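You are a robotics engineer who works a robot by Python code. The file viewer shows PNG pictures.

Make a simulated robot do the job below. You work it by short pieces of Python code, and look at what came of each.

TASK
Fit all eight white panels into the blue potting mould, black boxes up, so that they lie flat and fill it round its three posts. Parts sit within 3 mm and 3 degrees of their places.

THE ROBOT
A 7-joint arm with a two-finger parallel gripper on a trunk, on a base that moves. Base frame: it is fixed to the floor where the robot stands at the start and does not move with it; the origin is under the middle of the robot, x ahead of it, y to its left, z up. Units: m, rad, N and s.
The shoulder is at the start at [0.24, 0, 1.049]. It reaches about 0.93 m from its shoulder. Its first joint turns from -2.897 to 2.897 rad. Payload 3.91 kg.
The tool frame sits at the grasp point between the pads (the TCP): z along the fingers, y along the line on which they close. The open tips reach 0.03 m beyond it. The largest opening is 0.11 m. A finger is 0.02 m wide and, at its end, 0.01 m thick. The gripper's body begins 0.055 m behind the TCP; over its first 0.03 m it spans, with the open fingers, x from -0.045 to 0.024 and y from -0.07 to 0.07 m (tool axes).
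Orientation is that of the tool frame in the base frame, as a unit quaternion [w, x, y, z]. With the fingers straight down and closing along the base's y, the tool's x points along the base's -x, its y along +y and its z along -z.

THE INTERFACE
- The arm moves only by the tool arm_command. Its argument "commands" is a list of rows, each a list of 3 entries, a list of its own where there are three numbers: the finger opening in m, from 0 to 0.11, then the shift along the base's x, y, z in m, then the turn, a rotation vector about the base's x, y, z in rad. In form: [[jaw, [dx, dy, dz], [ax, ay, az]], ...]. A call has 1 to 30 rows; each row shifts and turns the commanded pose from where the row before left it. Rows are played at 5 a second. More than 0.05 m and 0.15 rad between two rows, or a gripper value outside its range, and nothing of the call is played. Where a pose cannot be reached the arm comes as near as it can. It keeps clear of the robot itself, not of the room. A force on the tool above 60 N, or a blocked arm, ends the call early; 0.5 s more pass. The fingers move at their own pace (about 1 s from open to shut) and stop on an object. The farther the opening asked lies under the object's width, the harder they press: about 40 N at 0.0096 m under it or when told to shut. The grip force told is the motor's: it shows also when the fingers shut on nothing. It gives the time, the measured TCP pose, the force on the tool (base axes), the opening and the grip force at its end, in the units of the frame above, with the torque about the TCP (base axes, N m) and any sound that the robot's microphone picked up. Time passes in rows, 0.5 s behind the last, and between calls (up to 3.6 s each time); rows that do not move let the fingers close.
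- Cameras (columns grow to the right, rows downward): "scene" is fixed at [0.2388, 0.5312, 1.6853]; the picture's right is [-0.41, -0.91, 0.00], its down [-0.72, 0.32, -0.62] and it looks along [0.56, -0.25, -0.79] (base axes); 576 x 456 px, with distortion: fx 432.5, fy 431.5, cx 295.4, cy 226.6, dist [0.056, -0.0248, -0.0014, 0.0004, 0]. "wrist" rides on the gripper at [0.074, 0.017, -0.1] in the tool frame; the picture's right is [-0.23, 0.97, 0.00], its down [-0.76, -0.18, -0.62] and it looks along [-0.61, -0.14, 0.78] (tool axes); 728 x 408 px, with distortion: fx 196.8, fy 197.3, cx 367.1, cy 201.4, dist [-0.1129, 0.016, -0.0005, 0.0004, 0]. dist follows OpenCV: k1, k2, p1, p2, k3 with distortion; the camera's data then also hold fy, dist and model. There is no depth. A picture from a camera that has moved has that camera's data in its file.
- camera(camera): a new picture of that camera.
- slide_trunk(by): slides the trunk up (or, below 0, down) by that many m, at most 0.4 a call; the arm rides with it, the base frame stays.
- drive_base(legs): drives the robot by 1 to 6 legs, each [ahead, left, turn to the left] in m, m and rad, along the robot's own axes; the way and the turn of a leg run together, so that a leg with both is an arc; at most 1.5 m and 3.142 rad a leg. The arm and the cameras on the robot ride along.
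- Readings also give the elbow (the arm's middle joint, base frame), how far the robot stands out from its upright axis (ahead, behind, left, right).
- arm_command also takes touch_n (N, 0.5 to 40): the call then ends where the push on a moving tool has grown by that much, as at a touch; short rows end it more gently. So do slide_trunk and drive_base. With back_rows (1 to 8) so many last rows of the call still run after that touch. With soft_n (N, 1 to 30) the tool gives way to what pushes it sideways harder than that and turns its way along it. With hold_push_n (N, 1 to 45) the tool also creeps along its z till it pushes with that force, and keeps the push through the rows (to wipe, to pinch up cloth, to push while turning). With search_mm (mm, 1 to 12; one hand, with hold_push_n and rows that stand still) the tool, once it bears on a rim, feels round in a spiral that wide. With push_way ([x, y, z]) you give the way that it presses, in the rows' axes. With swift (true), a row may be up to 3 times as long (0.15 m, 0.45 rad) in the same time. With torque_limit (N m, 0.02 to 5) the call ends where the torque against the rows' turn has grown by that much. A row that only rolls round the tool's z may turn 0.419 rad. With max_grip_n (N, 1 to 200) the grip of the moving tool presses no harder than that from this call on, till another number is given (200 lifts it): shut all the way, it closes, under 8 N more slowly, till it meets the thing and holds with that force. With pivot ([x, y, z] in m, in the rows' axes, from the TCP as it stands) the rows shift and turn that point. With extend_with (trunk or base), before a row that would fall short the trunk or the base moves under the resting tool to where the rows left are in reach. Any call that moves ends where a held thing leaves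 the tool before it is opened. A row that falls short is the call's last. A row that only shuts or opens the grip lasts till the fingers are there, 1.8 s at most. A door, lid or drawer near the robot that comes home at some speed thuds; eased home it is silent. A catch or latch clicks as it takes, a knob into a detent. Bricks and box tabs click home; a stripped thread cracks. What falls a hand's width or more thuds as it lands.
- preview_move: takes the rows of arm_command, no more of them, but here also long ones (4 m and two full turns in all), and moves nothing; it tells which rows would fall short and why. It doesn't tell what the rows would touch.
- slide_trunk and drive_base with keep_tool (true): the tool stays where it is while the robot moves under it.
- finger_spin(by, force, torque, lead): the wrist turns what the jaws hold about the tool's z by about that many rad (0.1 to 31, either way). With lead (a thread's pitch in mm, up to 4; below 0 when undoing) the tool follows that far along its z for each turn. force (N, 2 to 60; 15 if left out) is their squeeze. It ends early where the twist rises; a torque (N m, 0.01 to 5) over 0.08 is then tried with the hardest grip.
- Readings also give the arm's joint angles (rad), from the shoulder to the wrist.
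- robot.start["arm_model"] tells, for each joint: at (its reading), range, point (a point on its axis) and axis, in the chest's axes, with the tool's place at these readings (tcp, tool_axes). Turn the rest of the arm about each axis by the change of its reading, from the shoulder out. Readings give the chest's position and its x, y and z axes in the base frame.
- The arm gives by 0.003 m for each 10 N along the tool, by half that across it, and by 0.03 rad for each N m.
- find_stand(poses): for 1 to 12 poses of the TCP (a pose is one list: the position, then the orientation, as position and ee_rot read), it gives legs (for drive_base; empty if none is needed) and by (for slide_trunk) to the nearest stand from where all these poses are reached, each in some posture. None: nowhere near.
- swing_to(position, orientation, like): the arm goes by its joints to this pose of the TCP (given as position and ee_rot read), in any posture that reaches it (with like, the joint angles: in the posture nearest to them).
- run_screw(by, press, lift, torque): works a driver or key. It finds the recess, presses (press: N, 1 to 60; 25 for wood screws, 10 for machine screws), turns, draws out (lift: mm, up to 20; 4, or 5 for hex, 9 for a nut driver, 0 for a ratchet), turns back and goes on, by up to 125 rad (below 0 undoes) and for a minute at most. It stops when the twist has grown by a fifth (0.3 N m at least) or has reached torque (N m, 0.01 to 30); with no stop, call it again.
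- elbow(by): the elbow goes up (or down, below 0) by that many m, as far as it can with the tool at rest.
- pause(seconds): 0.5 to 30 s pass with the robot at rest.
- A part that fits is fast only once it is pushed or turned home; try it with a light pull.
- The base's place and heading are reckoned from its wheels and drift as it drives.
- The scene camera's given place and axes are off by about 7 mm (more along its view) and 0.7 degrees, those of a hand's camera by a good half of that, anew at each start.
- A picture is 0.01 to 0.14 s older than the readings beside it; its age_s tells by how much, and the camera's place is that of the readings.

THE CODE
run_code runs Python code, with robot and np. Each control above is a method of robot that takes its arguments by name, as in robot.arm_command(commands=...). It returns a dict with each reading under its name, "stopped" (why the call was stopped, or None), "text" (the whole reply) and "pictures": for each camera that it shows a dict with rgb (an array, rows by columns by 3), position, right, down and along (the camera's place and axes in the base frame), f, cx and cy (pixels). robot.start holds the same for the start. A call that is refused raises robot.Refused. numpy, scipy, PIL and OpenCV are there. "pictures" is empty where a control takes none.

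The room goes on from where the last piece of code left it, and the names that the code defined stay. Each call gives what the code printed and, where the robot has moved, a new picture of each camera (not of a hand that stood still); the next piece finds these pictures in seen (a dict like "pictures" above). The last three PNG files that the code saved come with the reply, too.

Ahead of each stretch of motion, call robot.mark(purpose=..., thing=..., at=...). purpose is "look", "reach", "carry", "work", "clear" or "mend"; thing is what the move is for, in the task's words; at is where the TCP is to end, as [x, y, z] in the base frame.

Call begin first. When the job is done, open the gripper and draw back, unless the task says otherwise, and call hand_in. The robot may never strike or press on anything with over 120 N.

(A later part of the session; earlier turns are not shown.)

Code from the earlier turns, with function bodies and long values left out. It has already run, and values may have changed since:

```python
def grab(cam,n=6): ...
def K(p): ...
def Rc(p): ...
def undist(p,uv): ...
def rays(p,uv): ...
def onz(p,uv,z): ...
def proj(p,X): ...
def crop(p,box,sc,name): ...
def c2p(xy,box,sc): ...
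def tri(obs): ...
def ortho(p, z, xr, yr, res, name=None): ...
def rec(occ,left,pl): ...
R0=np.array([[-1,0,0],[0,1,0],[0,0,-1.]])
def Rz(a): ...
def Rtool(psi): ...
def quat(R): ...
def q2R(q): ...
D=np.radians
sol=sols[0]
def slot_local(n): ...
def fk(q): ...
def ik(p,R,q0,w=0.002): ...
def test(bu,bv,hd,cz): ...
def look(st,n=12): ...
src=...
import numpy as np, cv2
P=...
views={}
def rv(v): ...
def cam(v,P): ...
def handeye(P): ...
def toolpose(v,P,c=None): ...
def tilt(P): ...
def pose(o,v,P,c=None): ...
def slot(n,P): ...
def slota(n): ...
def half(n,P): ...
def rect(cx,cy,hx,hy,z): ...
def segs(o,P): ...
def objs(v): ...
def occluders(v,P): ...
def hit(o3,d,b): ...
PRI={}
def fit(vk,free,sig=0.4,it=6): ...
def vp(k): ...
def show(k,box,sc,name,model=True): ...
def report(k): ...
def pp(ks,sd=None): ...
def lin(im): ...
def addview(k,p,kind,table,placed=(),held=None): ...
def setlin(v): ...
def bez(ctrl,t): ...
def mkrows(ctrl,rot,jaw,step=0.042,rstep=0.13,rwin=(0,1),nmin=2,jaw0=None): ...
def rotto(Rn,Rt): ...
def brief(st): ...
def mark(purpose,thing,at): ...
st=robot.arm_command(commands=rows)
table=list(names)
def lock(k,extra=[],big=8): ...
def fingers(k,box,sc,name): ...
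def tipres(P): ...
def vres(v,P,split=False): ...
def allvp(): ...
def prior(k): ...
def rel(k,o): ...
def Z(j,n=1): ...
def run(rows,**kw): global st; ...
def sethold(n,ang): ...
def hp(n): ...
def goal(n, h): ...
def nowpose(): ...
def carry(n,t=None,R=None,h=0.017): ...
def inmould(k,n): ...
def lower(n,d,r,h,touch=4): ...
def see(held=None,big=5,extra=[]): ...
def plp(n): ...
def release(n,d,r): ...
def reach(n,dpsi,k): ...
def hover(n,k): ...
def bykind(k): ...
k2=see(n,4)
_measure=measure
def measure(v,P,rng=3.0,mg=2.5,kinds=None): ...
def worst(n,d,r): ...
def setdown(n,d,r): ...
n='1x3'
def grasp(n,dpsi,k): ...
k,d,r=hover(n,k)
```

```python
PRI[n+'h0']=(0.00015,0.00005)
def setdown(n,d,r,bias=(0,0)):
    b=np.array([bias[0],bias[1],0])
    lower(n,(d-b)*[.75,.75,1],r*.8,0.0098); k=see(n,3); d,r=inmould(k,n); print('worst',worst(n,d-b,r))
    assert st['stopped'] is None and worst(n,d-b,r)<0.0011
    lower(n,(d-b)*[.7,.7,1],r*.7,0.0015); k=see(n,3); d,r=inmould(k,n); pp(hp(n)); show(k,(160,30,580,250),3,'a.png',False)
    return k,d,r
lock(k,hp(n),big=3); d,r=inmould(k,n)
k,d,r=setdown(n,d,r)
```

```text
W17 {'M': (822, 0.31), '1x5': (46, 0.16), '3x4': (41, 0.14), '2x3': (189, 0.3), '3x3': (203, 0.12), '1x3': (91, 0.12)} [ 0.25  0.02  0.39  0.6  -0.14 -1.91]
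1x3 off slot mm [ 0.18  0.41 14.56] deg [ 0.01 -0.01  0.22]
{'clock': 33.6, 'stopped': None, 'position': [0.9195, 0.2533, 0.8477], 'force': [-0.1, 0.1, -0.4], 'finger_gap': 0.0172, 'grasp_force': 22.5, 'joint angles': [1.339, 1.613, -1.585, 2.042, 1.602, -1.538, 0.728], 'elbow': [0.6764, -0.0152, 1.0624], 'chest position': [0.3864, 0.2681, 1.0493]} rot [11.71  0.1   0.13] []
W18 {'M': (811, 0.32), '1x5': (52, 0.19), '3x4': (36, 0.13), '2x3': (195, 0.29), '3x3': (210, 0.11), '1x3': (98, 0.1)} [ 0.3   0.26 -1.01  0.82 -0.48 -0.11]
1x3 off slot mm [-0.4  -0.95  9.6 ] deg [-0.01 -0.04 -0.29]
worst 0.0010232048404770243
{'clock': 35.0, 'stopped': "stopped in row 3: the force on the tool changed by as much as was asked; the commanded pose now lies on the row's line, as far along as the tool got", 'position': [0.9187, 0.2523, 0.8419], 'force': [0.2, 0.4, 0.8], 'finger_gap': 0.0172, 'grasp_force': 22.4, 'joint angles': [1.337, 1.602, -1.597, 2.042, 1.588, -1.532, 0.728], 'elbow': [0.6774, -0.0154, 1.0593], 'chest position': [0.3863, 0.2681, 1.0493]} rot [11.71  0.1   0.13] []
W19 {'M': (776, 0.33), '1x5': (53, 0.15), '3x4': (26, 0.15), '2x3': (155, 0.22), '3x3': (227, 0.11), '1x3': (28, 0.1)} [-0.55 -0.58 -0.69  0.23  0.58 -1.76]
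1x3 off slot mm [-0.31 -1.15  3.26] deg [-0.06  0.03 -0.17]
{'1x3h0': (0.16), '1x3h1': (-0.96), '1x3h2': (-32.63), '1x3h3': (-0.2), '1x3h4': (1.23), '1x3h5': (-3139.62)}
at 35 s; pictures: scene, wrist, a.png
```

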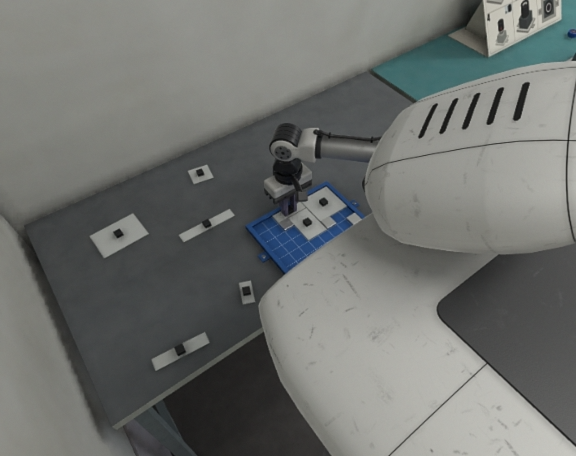

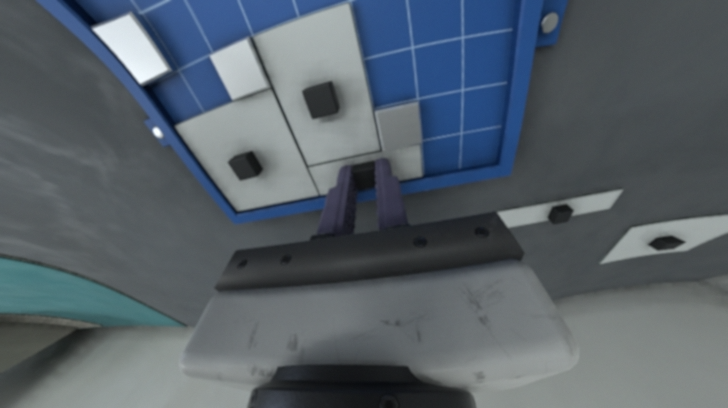

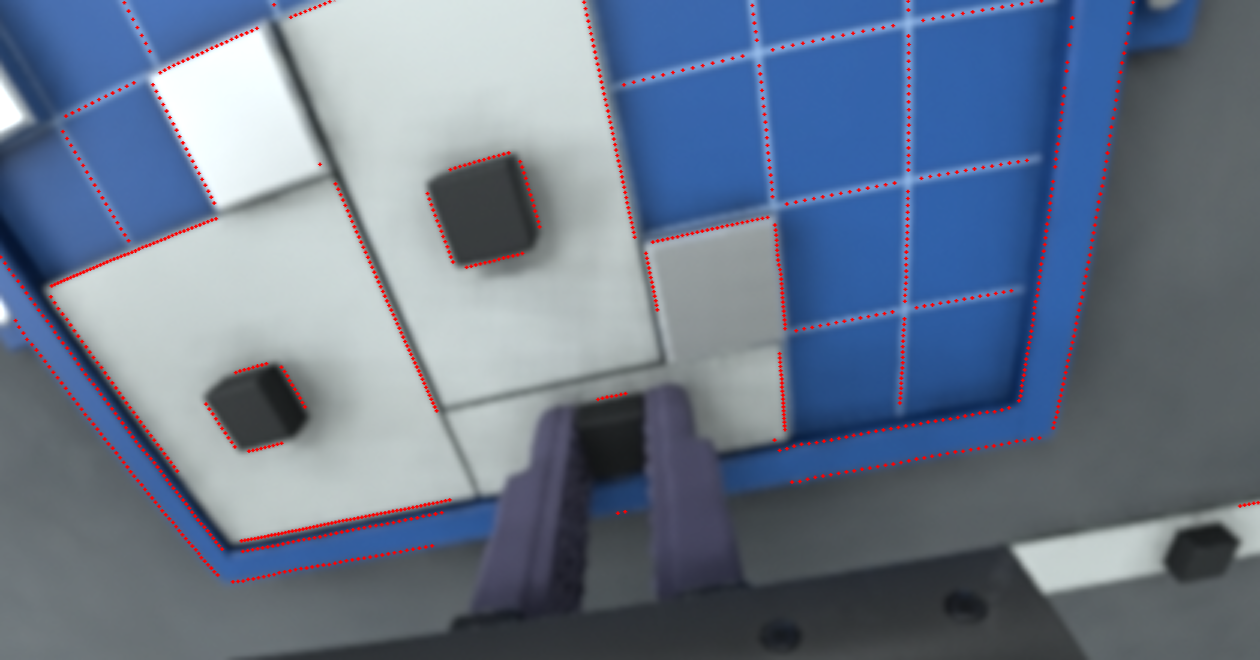

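```python
k=release(n,d,r)
assert st['finger_gap']>0.03
n='2x2'; k=reach(n,0,k); show(k,(230,60,510,250),4,'a.png')
```

```text
{'clock': 35.7, 'stopped': None, 'position': [0.9187, 0.2523, 0.8419], 'force': [-0.1, -0.1, -0.1], 'finger_gap': 0.0338, 'grasp_force': 0.1, 'joint angles': [1.337, 1.602, -1.597, 2.042, 1.588, -1.532, 0.728], 'elbow': [0.6774, -0.0154, 1.0593], 'chest position': [0.3864, 0.2681, 1.0493]} rot [11.71  0.1   0.13] []
W20 {'M': (770, 0.32), '1x5': (53, 0.17), '3x4': (26, 0.14), '2x3': (153, 0.21), '3x3': (218, 0.11), '1x3': (21, 0.06)} [-0.55 -0.57 -0.7   0.2   0.56 -1.82]
1x3 off slot mm [ 0.05 -1.07  2.8 ] deg [ 0.    0.   -0.17]
11 every row is in reach
{'clock': 38.4, 'stopped': None, 'position': [1.1605, 0.423, 0.8348], 'force': [0.0, -0.3, -0.8], 'finger_gap': 0.0338, 'grasp_force': 0.1, 'joint angles': [0.445, 1.573, -1.606, 0.82, 1.595, -1.543, 0.574], 'elbow': [0.8402, 0.2494, 1.0471], 'chest position': [0.3859, 0.2688, 1.0478]} rot [ 1.83 -0.11 -0.  ] []
aim [1.1602 0.4247 0.833 ]
W21 {'2x2': (117, 0.07)} [ 1.07  0.54  0.23  1.76 -0.88 -0.09]
tool [1.1621 0.425  0.8335] [ 1.61 -0.26 -0.07] obj [1.1602 0.4247 0.7998] [1.35 0.   0.  ]
at 38 s; pictures: scene, wrist, a.png
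```

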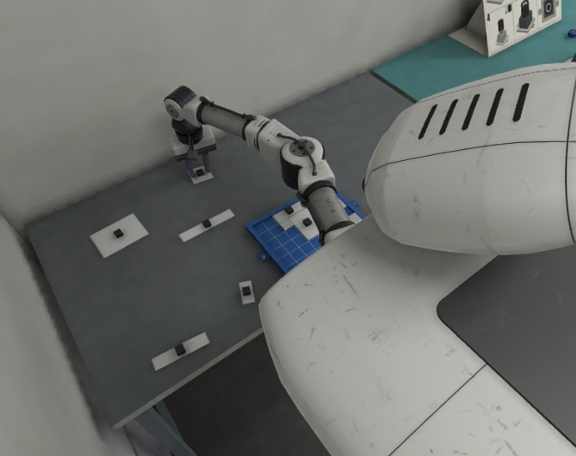

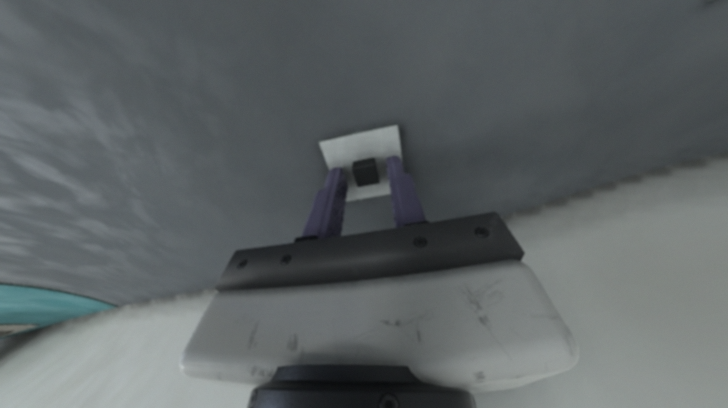

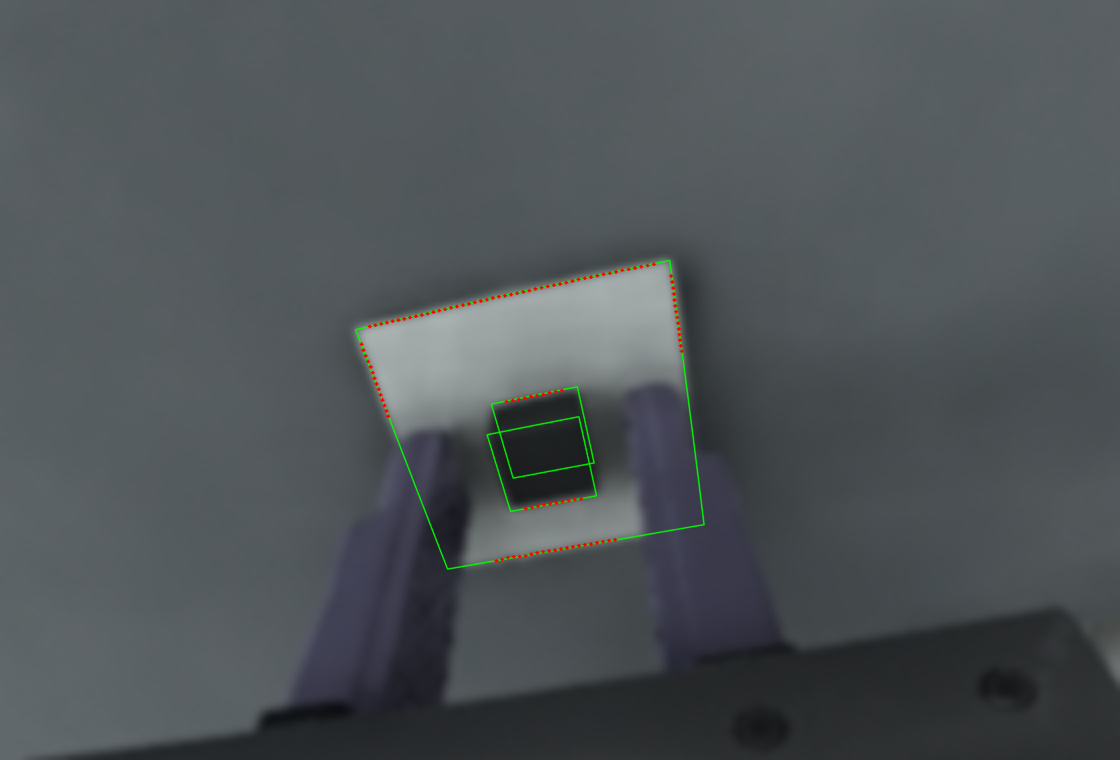

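```python
k=grasp(n,0,k)
def freeze(n):
    for x,s_ in zip(hp(n),(.00012,.00012,.00012,.001,.002,.002)): PRI[x]=(P[x],s_)
freeze(n)
k,d,r=hover(n,k)
```

```text
in tool [ -2.05  -0.19 -33.72]
{'clock': 39.4, 'stopped': None, 'position': [1.1589, 0.4261, 0.8324], 'force': [0.0, -0.6, 0.1], 'finger_gap': 0.017, 'grasp_force': 21.9, 'joint angles': [0.445, 1.573, -1.606, 0.824, 1.593, -1.543, 0.578], 'elbow': [0.8402, 0.2494, 1.0471], 'chest position': [0.386, 0.2689, 1.0478]} rot [ 1.83 -0.11 -0.  ] []
W22 {'2x2': (115, 0.11)} [-0. -0.  0. -0. -0.  0.]
{'2x2h0': (-1.61), '2x2h1': (-0.79), '2x2h2': (-33.73), '2x2h3': (0.49), '2x2h4': (1.28), '2x2h5': (-0.94)}
tool [1.161  0.4244 0.8326] [ 1.67 -0.18 -0.18] obj [1.1595 0.4234 0.7989] [ 1.61 -0.1  -0.15]
11 every row is in reach
{'clock': 42.1, 'stopped': None, 'position': [0.889, 0.3278, 0.8543], 'force': [-1.1, 0.4, 0.6], 'finger_gap': 0.0169, 'grasp_force': 21.7, 'joint angles': [1.216, 1.618, -1.566, 2.143, 1.616, -1.545, 0.948], 'elbow': [0.7092, 0.0092, 1.0651], 'chest position': [0.385, 0.2671, 1.0477]} rot [11.93 -0.02  0.23] []
aim [0.8908 0.3253 0.8542]
W23 {'M': (798, 0.15), '3x4': (30, 0.33), '2x3': (119, 0.16), '3x3': (135, 0.09), '1x3': (20, 0.15), '2x2': (90, 0.09)} [ 0.69  0.58 -0.67  0.19  1.53 -0.32]
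2x2 off slot mm [-1.44  2.63 15.45] deg [ 0.25  0.14 -0.14]
{'2x2h0': (-1.66), '2x2h1': (-0.75), '2x2h2': (-33.74), '2x2h3': (0.52), '2x2h4': (1.17), '2x2h5': (-0.91)}
at 42 s; pictures: scene, wrist, a.png
```

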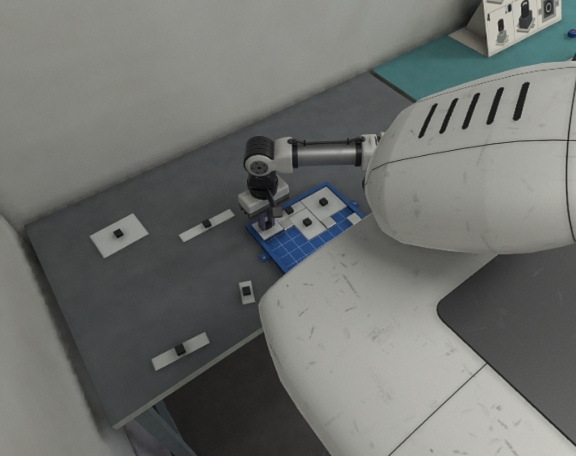

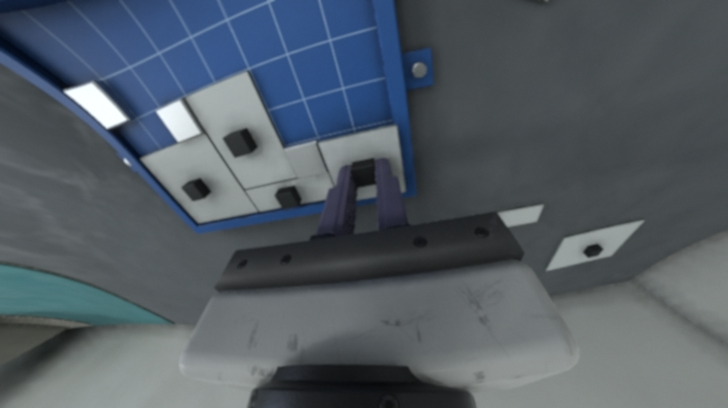

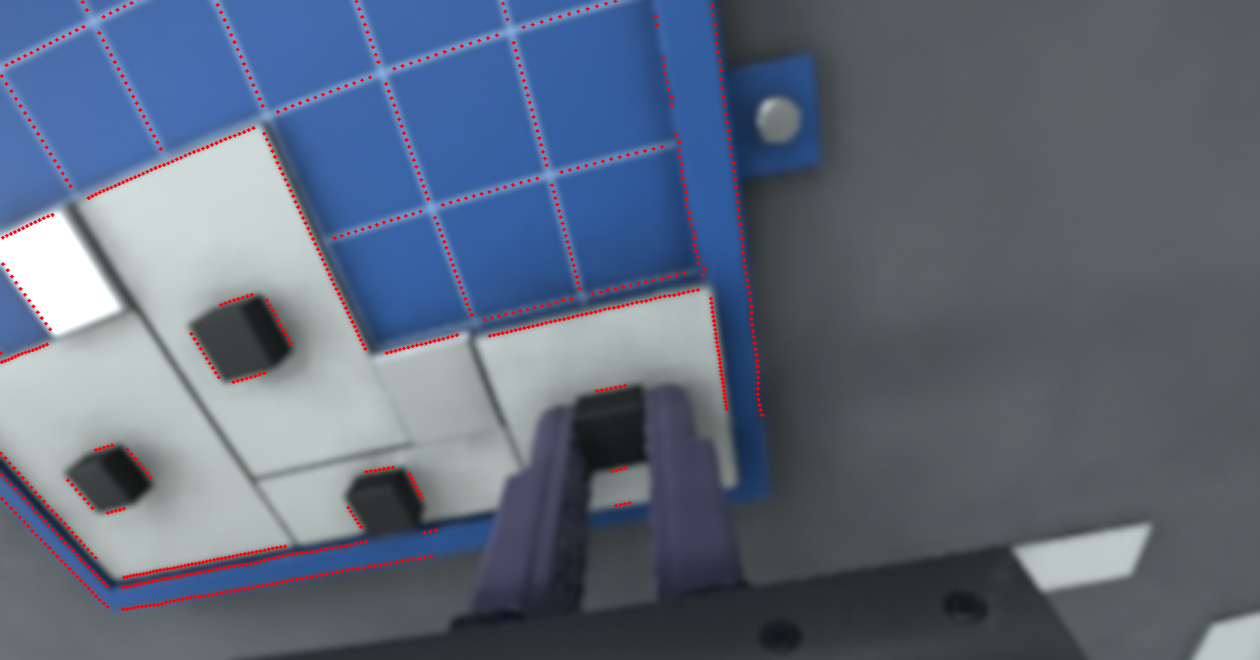

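```python
k,d,r=setdown(n,d,r,(0.0002,0.0001))
```

```text
{'clock': 42.9, 'stopped': None, 'position': [0.8894, 0.3245, 0.8496], 'force': [-0.3, -0.5, -0.5], 'finger_gap': 0.0169, 'grasp_force': 22.2, 'joint angles': [1.218, 1.611, -1.576, 2.14, 1.604, -1.539, 0.941], 'elbow': [0.7117, 0.0085, 1.0626], 'chest position': [0.385, 0.2671, 1.0477]} rot [11.93 -0.14  0.22] []
W24 {'M': (784, 0.15), '3x4': (33, 0.31), '2x3': (122, 0.15), '3x3': (143, 0.13), '1x3': (36, 0.2), '2x2': (90, 0.08)} [ 1.51  0.47 -0.97 -0.35  1.54 -0.59]
2x2 off slot mm [ 0.07  0.51 10.34] deg [ 0.24  0.07 -0.14]
worst 0.0004861683167528057
{'clock': 44.4, 'stopped': "stopped in row 3: the force on the tool changed by as much as was asked; the commanded pose now lies on the row's line, as far along as the tool got", 'position': [0.8909, 0.3254, 0.8423], 'force': [0.0, -0.1, -0.6], 'finger_gap': 0.0169, 'grasp_force': 21.8, 'joint angles': [1.218, 1.602, -1.592, 2.142, 1.585, -1.532, 0.944], 'elbow': [0.7105, 0.0097, 1.0579], 'chest position': [0.3849, 0.2671, 1.0477]} rot [11.82 -0.14  0.22] []
W25 {'M': (754, 0.15), '3x4': (33, 0.23), '2x3': (126, 0.11), '3x3': (145, 0.09), '1x3': (42, 0.21), '2x2': (64, 0.07)} [ 0.85 -0.53 -0.14  2.14  0.12 -0.26]
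2x2 off slot mm [0.22 0.44 3.11] deg [ 0.11 -0.04 -0.14]
{'2x2h0': (-1.53), '2x2h1': (-0.79), '2x2h2': (-33.72), '2x2h3': (0.5), '2x2h4': (1.81), '2x2h5': (-0.98)}
at 44 s; pictures: scene, wrist, a.png
```

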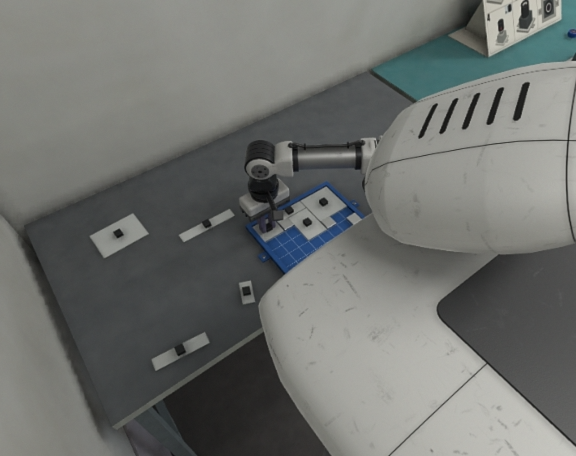

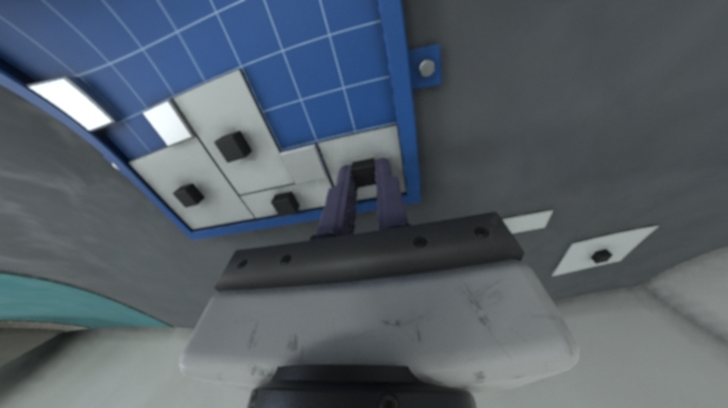

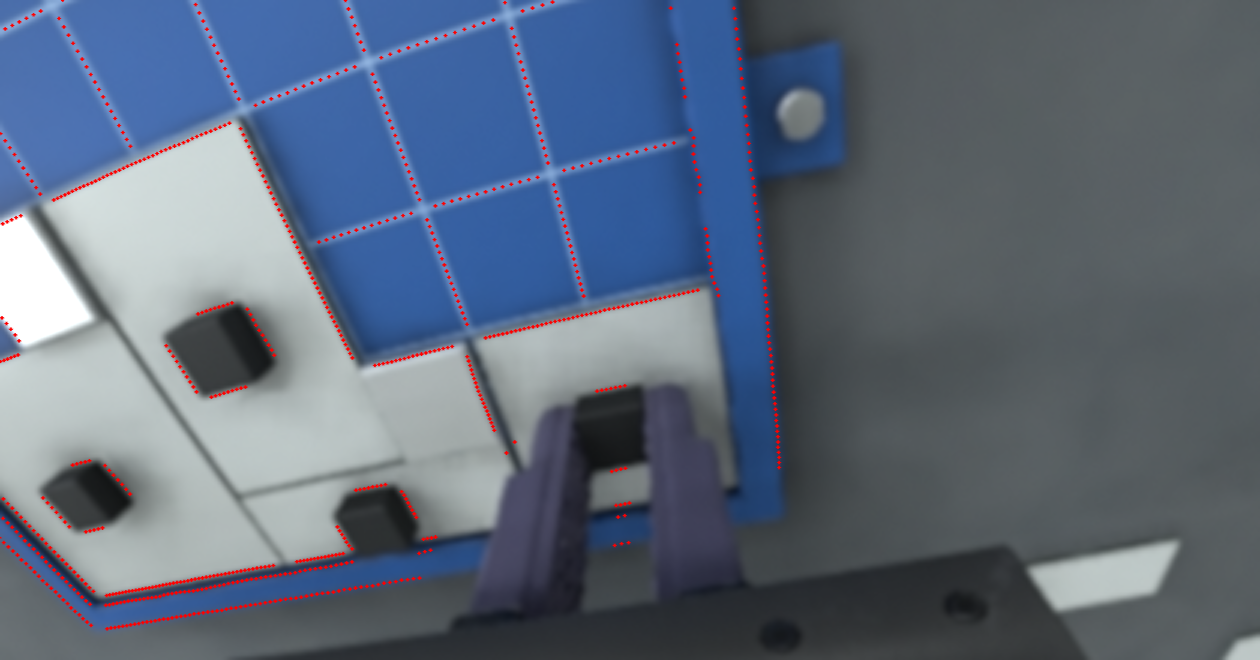

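```python
OPEN=0.031
k=release(n,d,r)
assert st['finger_gap']>0.028
n='1x2'; k=reach(n,0,k); show(k,(230,60,510,250),4,'a.png')
```

```text
{'clock': 45.1, 'stopped': None, 'position': [0.8909, 0.3253, 0.8423], 'force': [-1.1, 0.3, -0.3], 'finger_gap': 0.0311, 'grasp_force': 0.0, 'joint angles': [1.218, 1.6, -1.592, 2.142, 1.585, -1.532, 0.935], 'elbow': [0.7105, 0.0097, 1.0579], 'chest position': [0.385, 0.2671, 1.0477]} rot [12.4  -0.25  0.2 ] []
W26 {'M': (757, 0.16), '3x4': (30, 0.24), '2x3': (127, 0.14), '3x3': (145, 0.1), '1x3': (37, 0.28), '2x2': (71, 0.1)} [ 0.35  0.24 -0.13  3.12  0.54 -0.04]
2x2 off slot mm [0.29 0.44 2.8 ] deg [0.   0.   0.13]
14 every row is in reach
{'clock': 48.3, 'stopped': None, 'position': [0.7439, 0.4359, 0.832], 'force': [-0.7, 0.5, -0.2], 'finger_gap': 0.0311, 'grasp_force': 0.1, 'joint angles': [0.969, 1.573, -1.607, 2.492, 1.541, -1.545, 0.37], 'elbow': [0.7753, 0.0765, 1.0479], 'chest position': [0.3849, 0.2671, 1.0479]} rot [ 7.913e+01 -9.000e-02 -7.000e-02] []
aim [0.7436 0.4368 0.833 ]
W27 {'M': (341, 1.07), '1x2': (17, 0.29), '1x5': (54, 0.07), '2x2': (87, 0.08)} [ 0.27  1.32 -0.94  1.23 -0.29 -0.53]
tool [0.7437 0.4361 0.833 ] [79.   -0.16 -0.2 ] obj [0.7436 0.4368 0.7998] [79.29  0.    0.  ]
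at 48 s; pictures: scene, wrist, a.png
```

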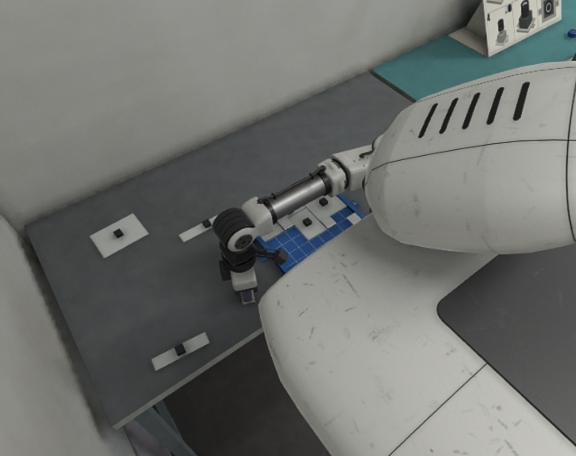

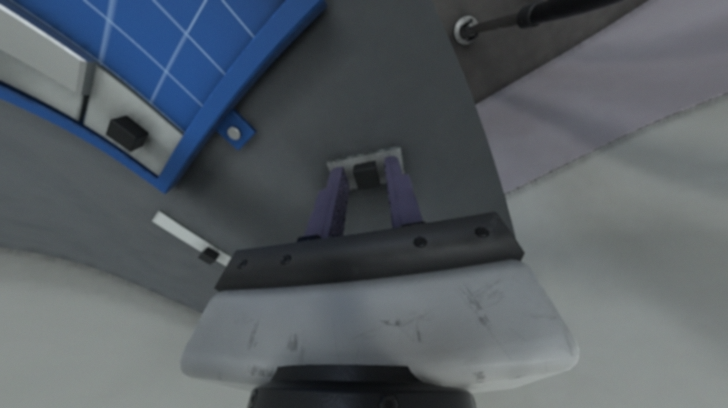

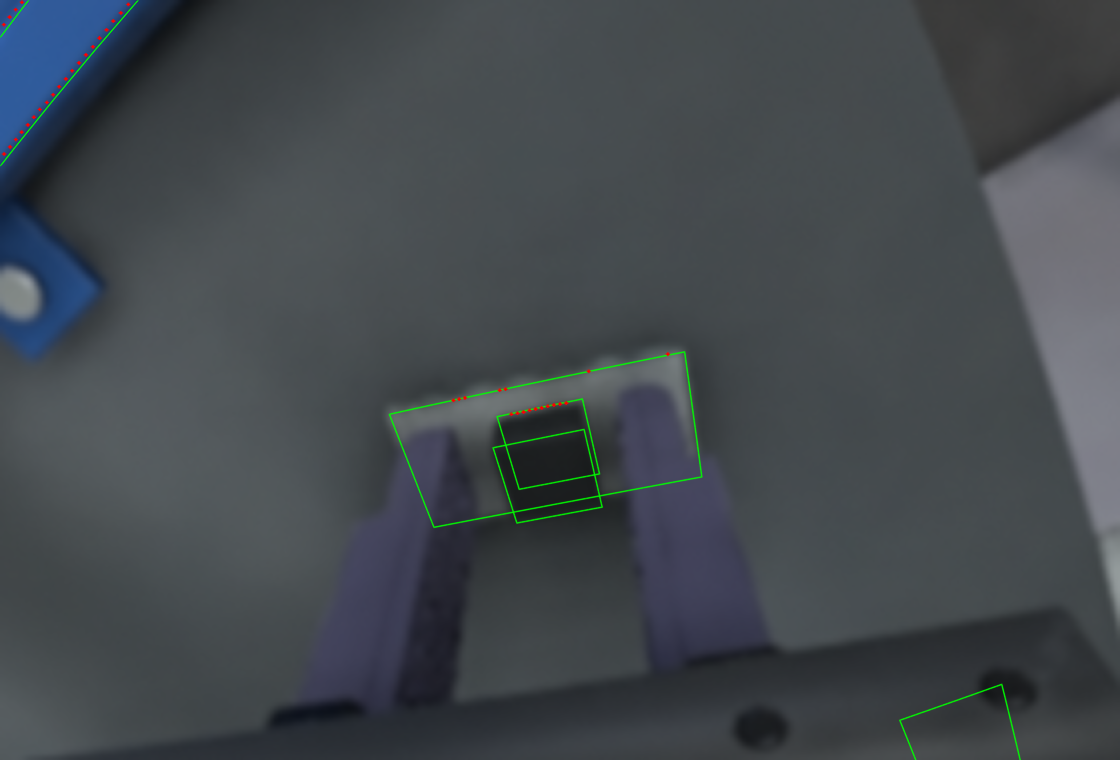

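```python
s2=src[src.index('def measure'):src.index('from scipy.ndimage import spline_filter')].replace('def measure','def _measure').replace("thr=5 if k in('rin','rout') else 9","thr=5 if k in('rin','rout') else 3.5 if o==v['held'] else 9")
exec(s2)
k=grasp(n,0,k); bykind(k); show(k,(305,125,425,205),10,'a.png')
```

```text
in tool [  0.55   0.37 -33.27]
{'clock': 49.2, 'stopped': None, 'position': [0.7416, 0.4369, 0.8343], 'force': [-0.1, -0.3, 0.4], 'finger_gap': 0.017, 'grasp_force': 17.1, 'joint angles': [0.965, 1.573, -1.606, 2.494, 1.541, -1.545, 0.377], 'elbow': [0.7712, 0.077, 1.0508], 'chest position': [0.385, 0.2671, 1.0479]} rot [ 7.913e+01 -9.000e-02 -7.000e-02] []
W28 {'M': (346, 0.99), '1x5': (55, 0.08), '2x2': (85, 0.12), '1x2': (74, 0.15)} [ 0.3  -0.02 -0.3   0.03  2.91 -1.23]
{'1x2h0': (0.5), '1x2h1': (-0.74), '1x2h2': (-33.61), '1x2h3': (0.6), '1x2h4': (0.92), '1x2h5': (-0.55)}
tool [0.7423 0.4368 0.8334] [78.97 -0.16 -0.17] obj [0.7432 0.4372 0.7997] [78.94 -0.11 -0.14]
M [('grid0', 10, -0.22), ('grid1', 22, -0.08), ('grid2', 24, 0.05), ('grid11', 48, -0.05), ('rin24', 28, -0.56), ('rin25', 67, -0.93), ('rout28', 31, 0.84), ('rout29', 116, -0.86)]
1x5 [('pan0', 21, -0.05), ('pan2', 27, 0.02), ('pan3', 7, 0.79)]
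2x2 [('pan0', 19, 0.01), ('pan2', 36, -0.08), ('pan3', 15, -0.0), ('btop7', 7, -0.17), ('bbot10', 8, -0.4)]
1x2 [('pan1', 12, -0.01), ('pan2', 46, 0.01), ('pan3', 9, -0.04), ('bbot10', 7, -0.16)]
at 49 s; pictures: scene, wrist, a.png
```

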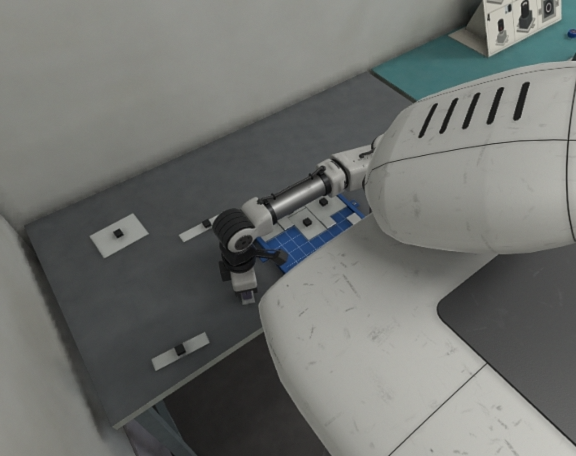

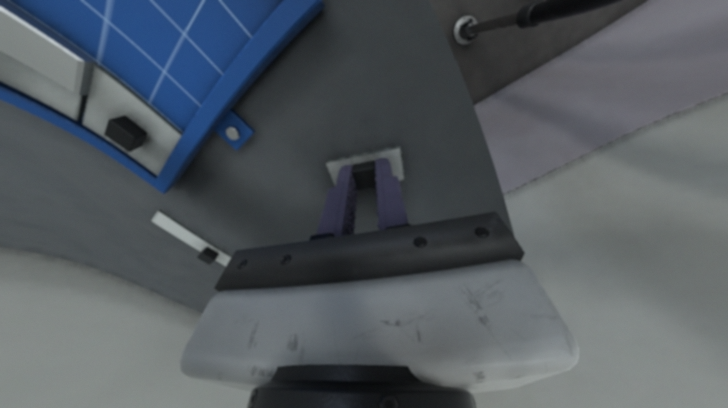

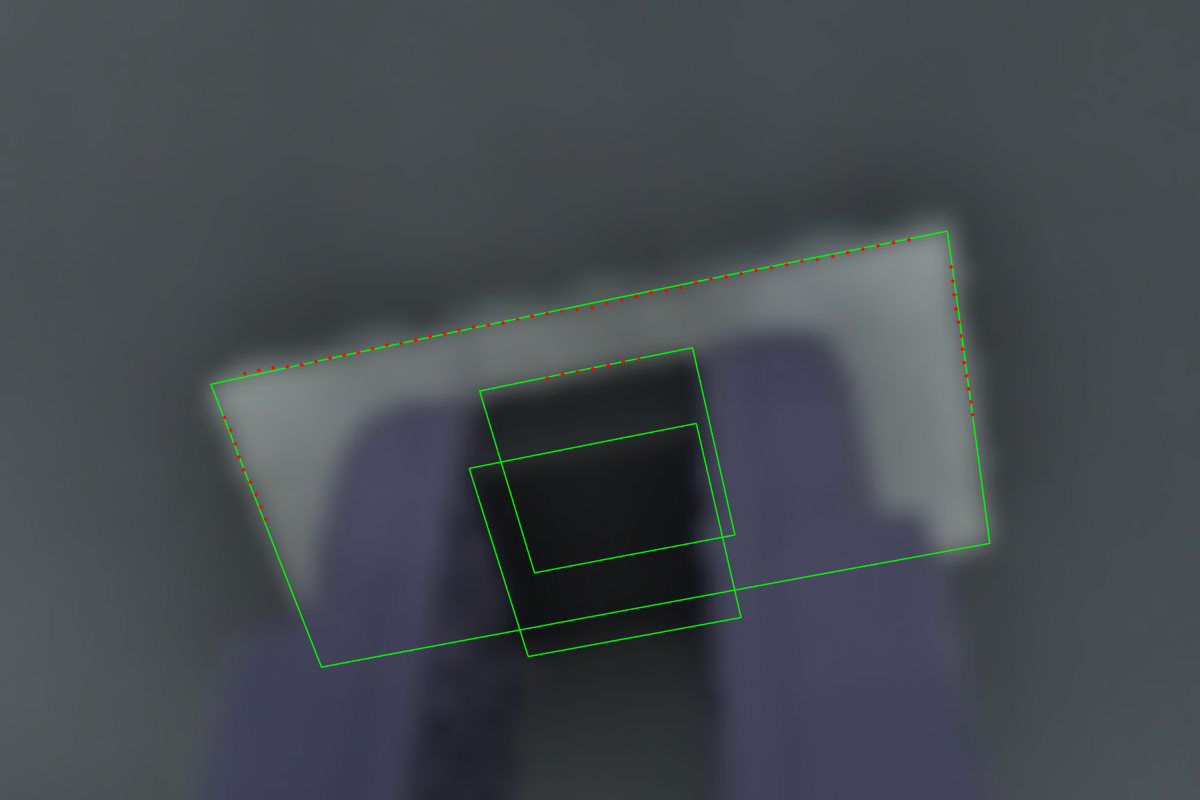

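```python
freeze(n)
k,d,r=hover(n,k)
```

```text
13 every row is in reach
{'clock': 52.3, 'stopped': None, 'position': [0.8534, 0.1321, 0.855], 'force': [-0.3, -0.2, 0.2], 'finger_gap': 0.0169, 'grasp_force': 23.3, 'joint angles': [1.714, 1.541, -1.525, 2.161, 1.569, -1.627, 0.461], 'elbow': [0.5503, -0.0643, 1.0411], 'chest position': [0.3858, 0.2689, 1.0485]} rot [12.29  0.13 -0.1 ] []
aim [0.8521 0.1324 0.8541]
W29 {'M': (948, 0.17), '1x5': (31, 0.11), '3x4': (6, 0.19), '2x3': (129, 0.12), '2x2': (45, 0.13), '1x2': (60, 0.15)} [ 0.44 -0.76 -0.13  1.72  1.37  0.66]
1x2 off slot mm [ 0.2  -0.76 15.31] deg [-0.18  0.18  0.23]
{'1x2h0': (0.38), '1x2h1': (-0.79), '1x2h2': (-33.65), '1x2h3': (0.61), '1x2h4': (0.68), '1x2h5': (-0.81)}
at 52 s; pictures: scene, wrist, a.png
```

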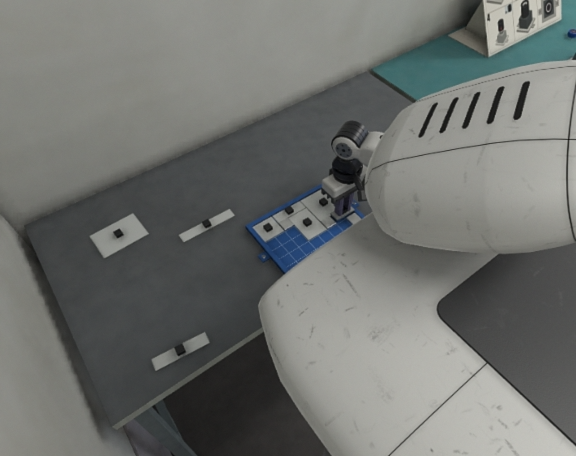

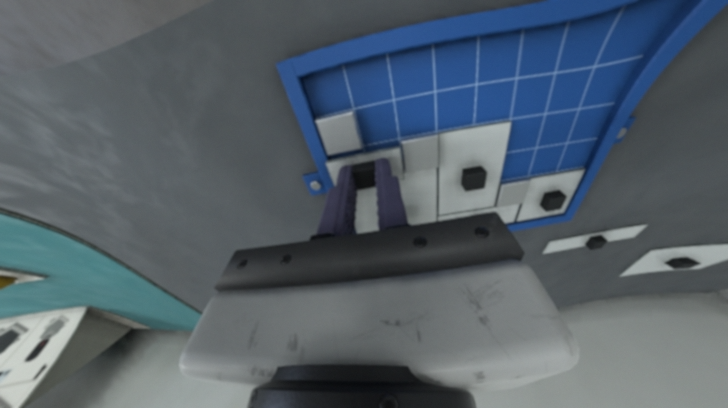

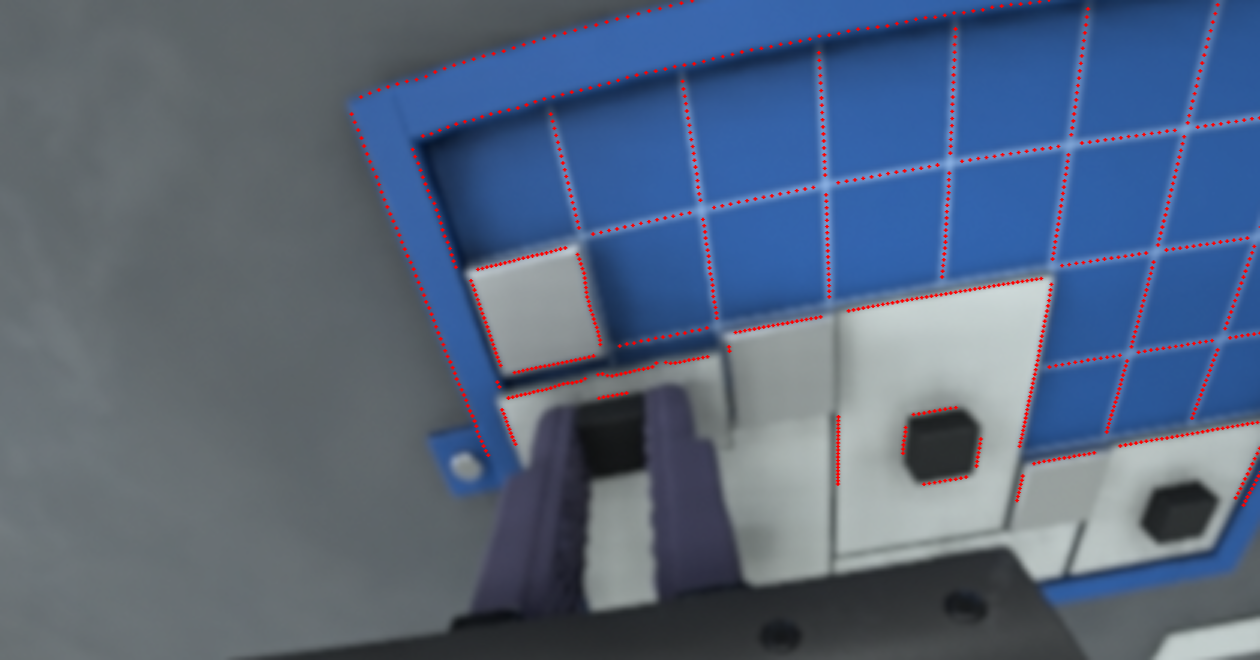

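```python
k,d,r=setdown(n,d,r,(-0.0002,0.0002))
```

```text
{'clock': 53.0, 'stopped': None, 'position': [0.8524, 0.1327, 0.8499], 'force': [-0.7, 1.0, -0.2], 'finger_gap': 0.0169, 'grasp_force': 23.3, 'joint angles': [1.717, 1.545, -1.541, 2.162, 1.566, -1.611, 0.461], 'elbow': [0.5494, -0.0633, 1.042], 'chest position': [0.3859, 0.2689, 1.0483]} rot [12.29  0.13 -0.1 ] []
W30 {'M': (942, 0.19), '1x5': (31, 0.09), '3x4': (5, 0.49), '2x3': (134, 0.11), '2x2': (45, 0.11), '1x2': (61, 0.17)} [-0.58 -1.34 -1.36  2.37  1.85  0.42]
1x2 off slot mm [-0.58 -0.66 10.34] deg [-0.14  0.2   0.25]
worst 0.0009280490026298608
{'clock': 54.0, 'stopped': None, 'position': [0.8514, 0.1338, 0.8426], 'force': [0.4, -0.6, 0.5], 'finger_gap': 0.0169, 'grasp_force': 23.3, 'joint angles': [1.716, 1.534, -1.557, 2.162, 1.546, -1.604, 0.471], 'elbow': [0.55, -0.0659, 1.0383], 'chest position': [0.3859, 0.2689, 1.0483]} rot [11.82  0.14 -0.22] []
W31 {'M': (879, 0.18), '1x5': (35, 0.08), '3x4': (4, 0.34), '2x3': (145, 0.12), '2x2': (47, 0.06), '1x2': (39, 0.1)} [-0.17 -0.32  0.    1.43  0.57 -0.11]
1x2 off slot mm [0.15 0.4  2.59] deg [-0.15  0.21 -0.26]
{'1x2h0': (0.56), '1x2h1': (-0.75), '1x2h2': (-33.58), '1x2h3': (0.63), '1x2h4': (0.99), '1x2h5': (-0.88)}
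at 54 s; pictures: scene, wrist, a.png
```

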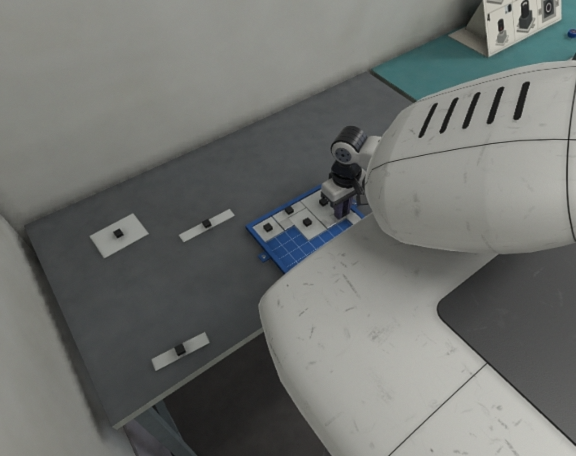

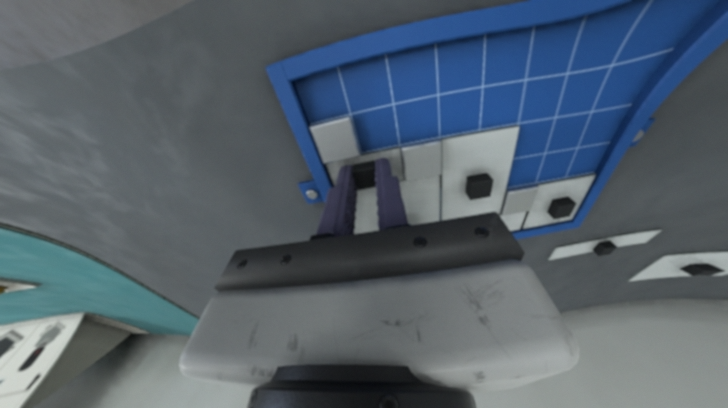

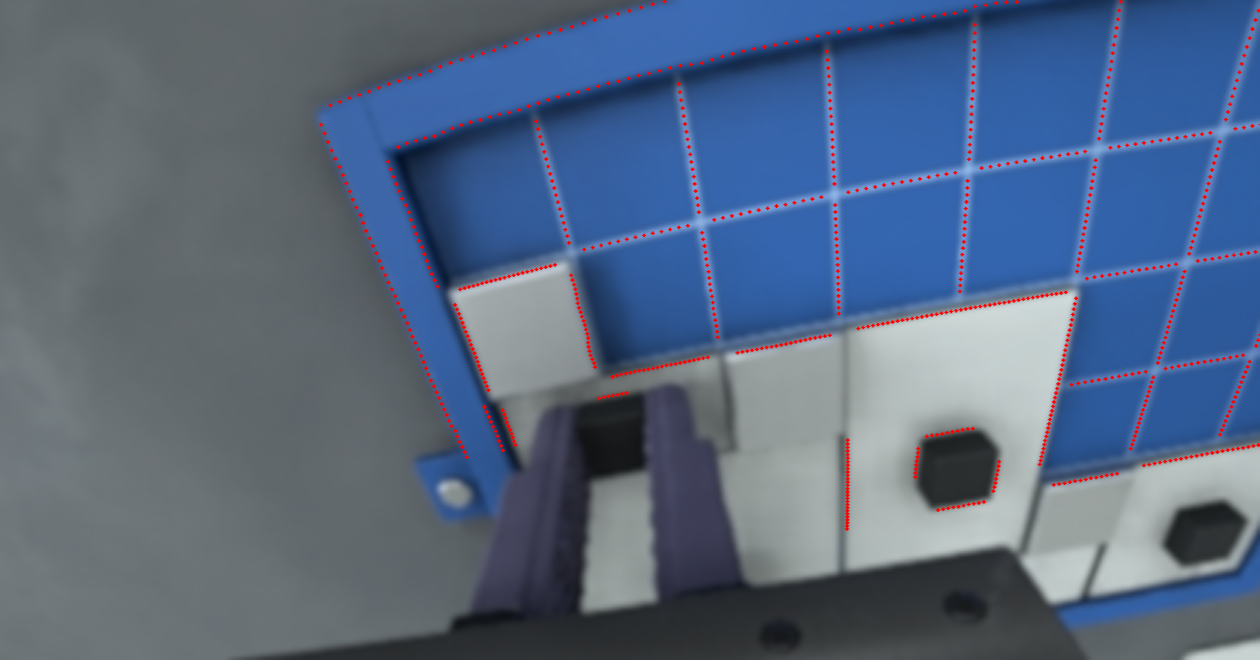

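```python
BOW=np.zeros(3)
_mk=mkrows
def mkrows(ctrl,*a,**kw):
    if len(ctrl)==6 and BOW.any():
        c=list(ctrl); ctrl=c[:3]+[(c[2]+c[3])/2+BOW]+c[3:]
    return _mk(ctrl,*a,**kw)
k=release(n,d,r)
assert st['finger_gap']>0.028
BOW=Rz(D(20))@np.array([0.10,0,0])
n='1x4'; k=reach(n,0,k); show(k,(230,60,510,250),4,'a.png')
```

```text
{'clock': 54.8, 'stopped': None, 'position': [0.8513, 0.1338, 0.8425], 'force': [-0.9, -0.3, -0.1], 'finger_gap': 0.031, 'grasp_force': 0.0, 'joint angles': [1.716, 1.534, -1.557, 2.164, 1.546, -1.604, 0.471], 'elbow': [0.5517, -0.0648, 1.034], 'chest position': [0.3859, 0.2689, 1.0483]} rot [11.82  0.02 -0.23] []
W32 {'M': (874, 0.17), '1x5': (35, 0.13), '3x4': (4, 0.35), '2x3': (144, 0.13), '2x2': (47, 0.05), '1x2': (32, 0.07)} [-0.2  -0.28  0.02  1.35  0.53 -0.18]
1x2 off slot mm [-0.01  0.4   2.8 ] deg [ 0.    0.   -0.23]
17 every row is in reach
{'clock': 58.6, 'stopped': None, 'position': [0.6693, 0.6124, 0.8326], 'force': [0.2, 0.3, 0.2], 'finger_gap': 0.031, 'grasp_force': 0.0, 'joint angles': [0.304, 1.719, -1.67, 2.264, 1.62, -1.398, 2.068], 'elbow': [0.8426, 0.297, 1.097], 'chest position': [0.3868, 0.2696, 1.0478]} rot [6.07 0.   0.  ] []
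aim [0.6694 0.6109 0.833 ]
W33 {'M': (238, 0.3), '1x4': (142, 0.09), '2x3': (14, 0.1), '3x3': (4, 0.3)} [-0.86  2.6  -0.24  1.    0.41  0.35]
tool [0.6686 0.6146 0.8325] [6.21 0.   0.04] obj [0.6694 0.6109 0.7998] [5.95 0.   0.  ]
at 59 s; pictures: scene, wrist, a.png
```

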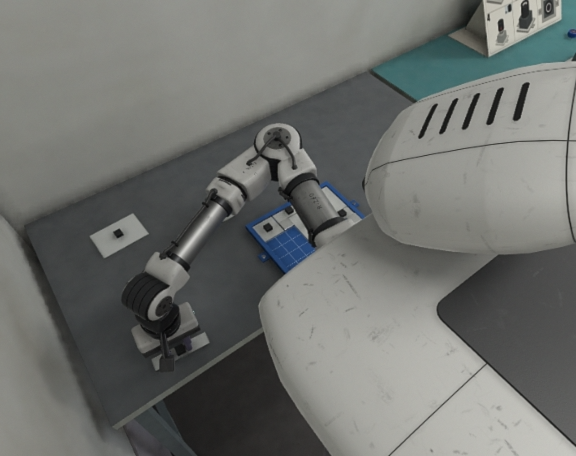

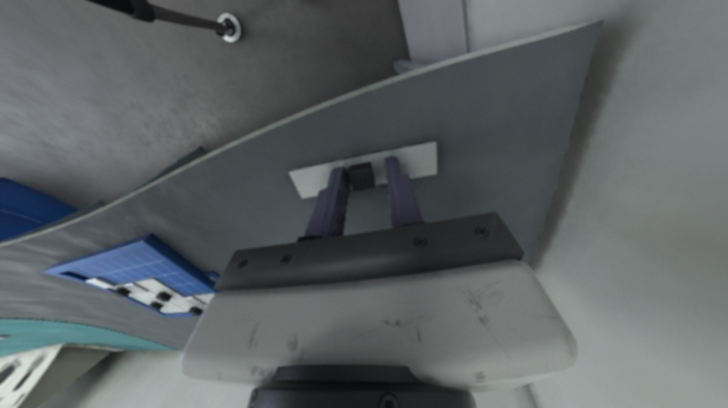

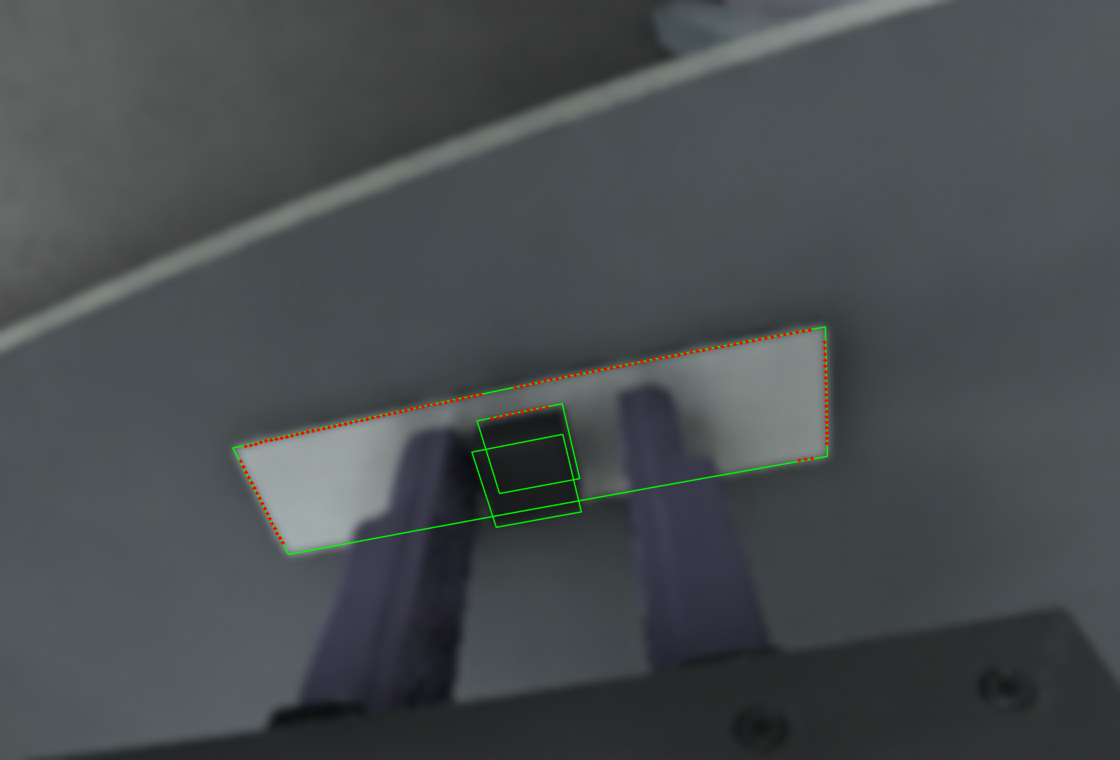

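```python
k=grasp(n,0,k); freeze(n)
BOW=Rz(D(20))@np.array([0.15,0,0])
k,d,r=hover(n,k)
```

```text
in tool [  0.41  -3.72 -32.78]
{'clock': 59.7, 'stopped': None, 'position': [0.6705, 0.6103, 0.8354], 'force': [0.3, -0.1, 0.5], 'finger_gap': 0.017, 'grasp_force': 22.7, 'joint angles': [0.314, 1.717, -1.67, 2.269, 1.618, -1.398, 2.065], 'elbow': [0.8429, 0.2982, 1.0998], 'chest position': [0.3869, 0.2696, 1.0477]} rot [ 6.07 -0.01  0.11] []
W34 {'M': (235, 0.23), '2x3': (14, 0.11), '3x3': (5, 0.09), '1x4': (158, 0.07)} [-0.49 -0.01 -2.87 -0.63 -0.03  2.1 ]
{'1x4h0': (-0.84), '1x4h1': (-0.81), '1x4h2': (-32.88), '1x4h3': (0.58), '1x4h4': (1.21), '1x4h5': (-1.47)}
tool [0.6711 0.6097 0.8309] [ 6.22 -0.06 -0.03] obj [0.6704 0.6088 0.798 ] [6.14 0.   0.  ]
15 every row is in reach
{'clock': 63.1, 'stopped': None, 'position': [0.8097, 0.1855, 0.8546], 'force': [-0.3, 0.4, 0.0], 'finger_gap': 0.017, 'grasp_force': 23.0, 'joint angles': [1.721, 1.553, -1.525, 2.347, 1.593, -1.613, 0.651], 'elbow': [0.5439, -0.0636, 1.0408], 'chest position': [0.3862, 0.2679, 1.0466]} rot [11.71 -0.15  0.33] []
aim [0.8115 0.1856 0.8534]
W35 {'M': (909, 0.21), '3x4': (9, 0.03), '2x3': (29, 0.12), '1x2': (17, 0.18), '1x4': (118, 0.1)} [-0.2  -0.82 -1.16  1.93  0.81 -0.76]
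1x4 off slot mm [-1.77 -0.7  15.55] deg [ 0.24  0.09 -0.34]
{'1x4h0': (-0.87), '1x4h1': (-0.84), '1x4h2': (-32.9), '1x4h3': (0.6), '1x4h4': (1.09), '1x4h5': (-1.9)}
at 63 s; pictures: scene, wrist, a.png
```

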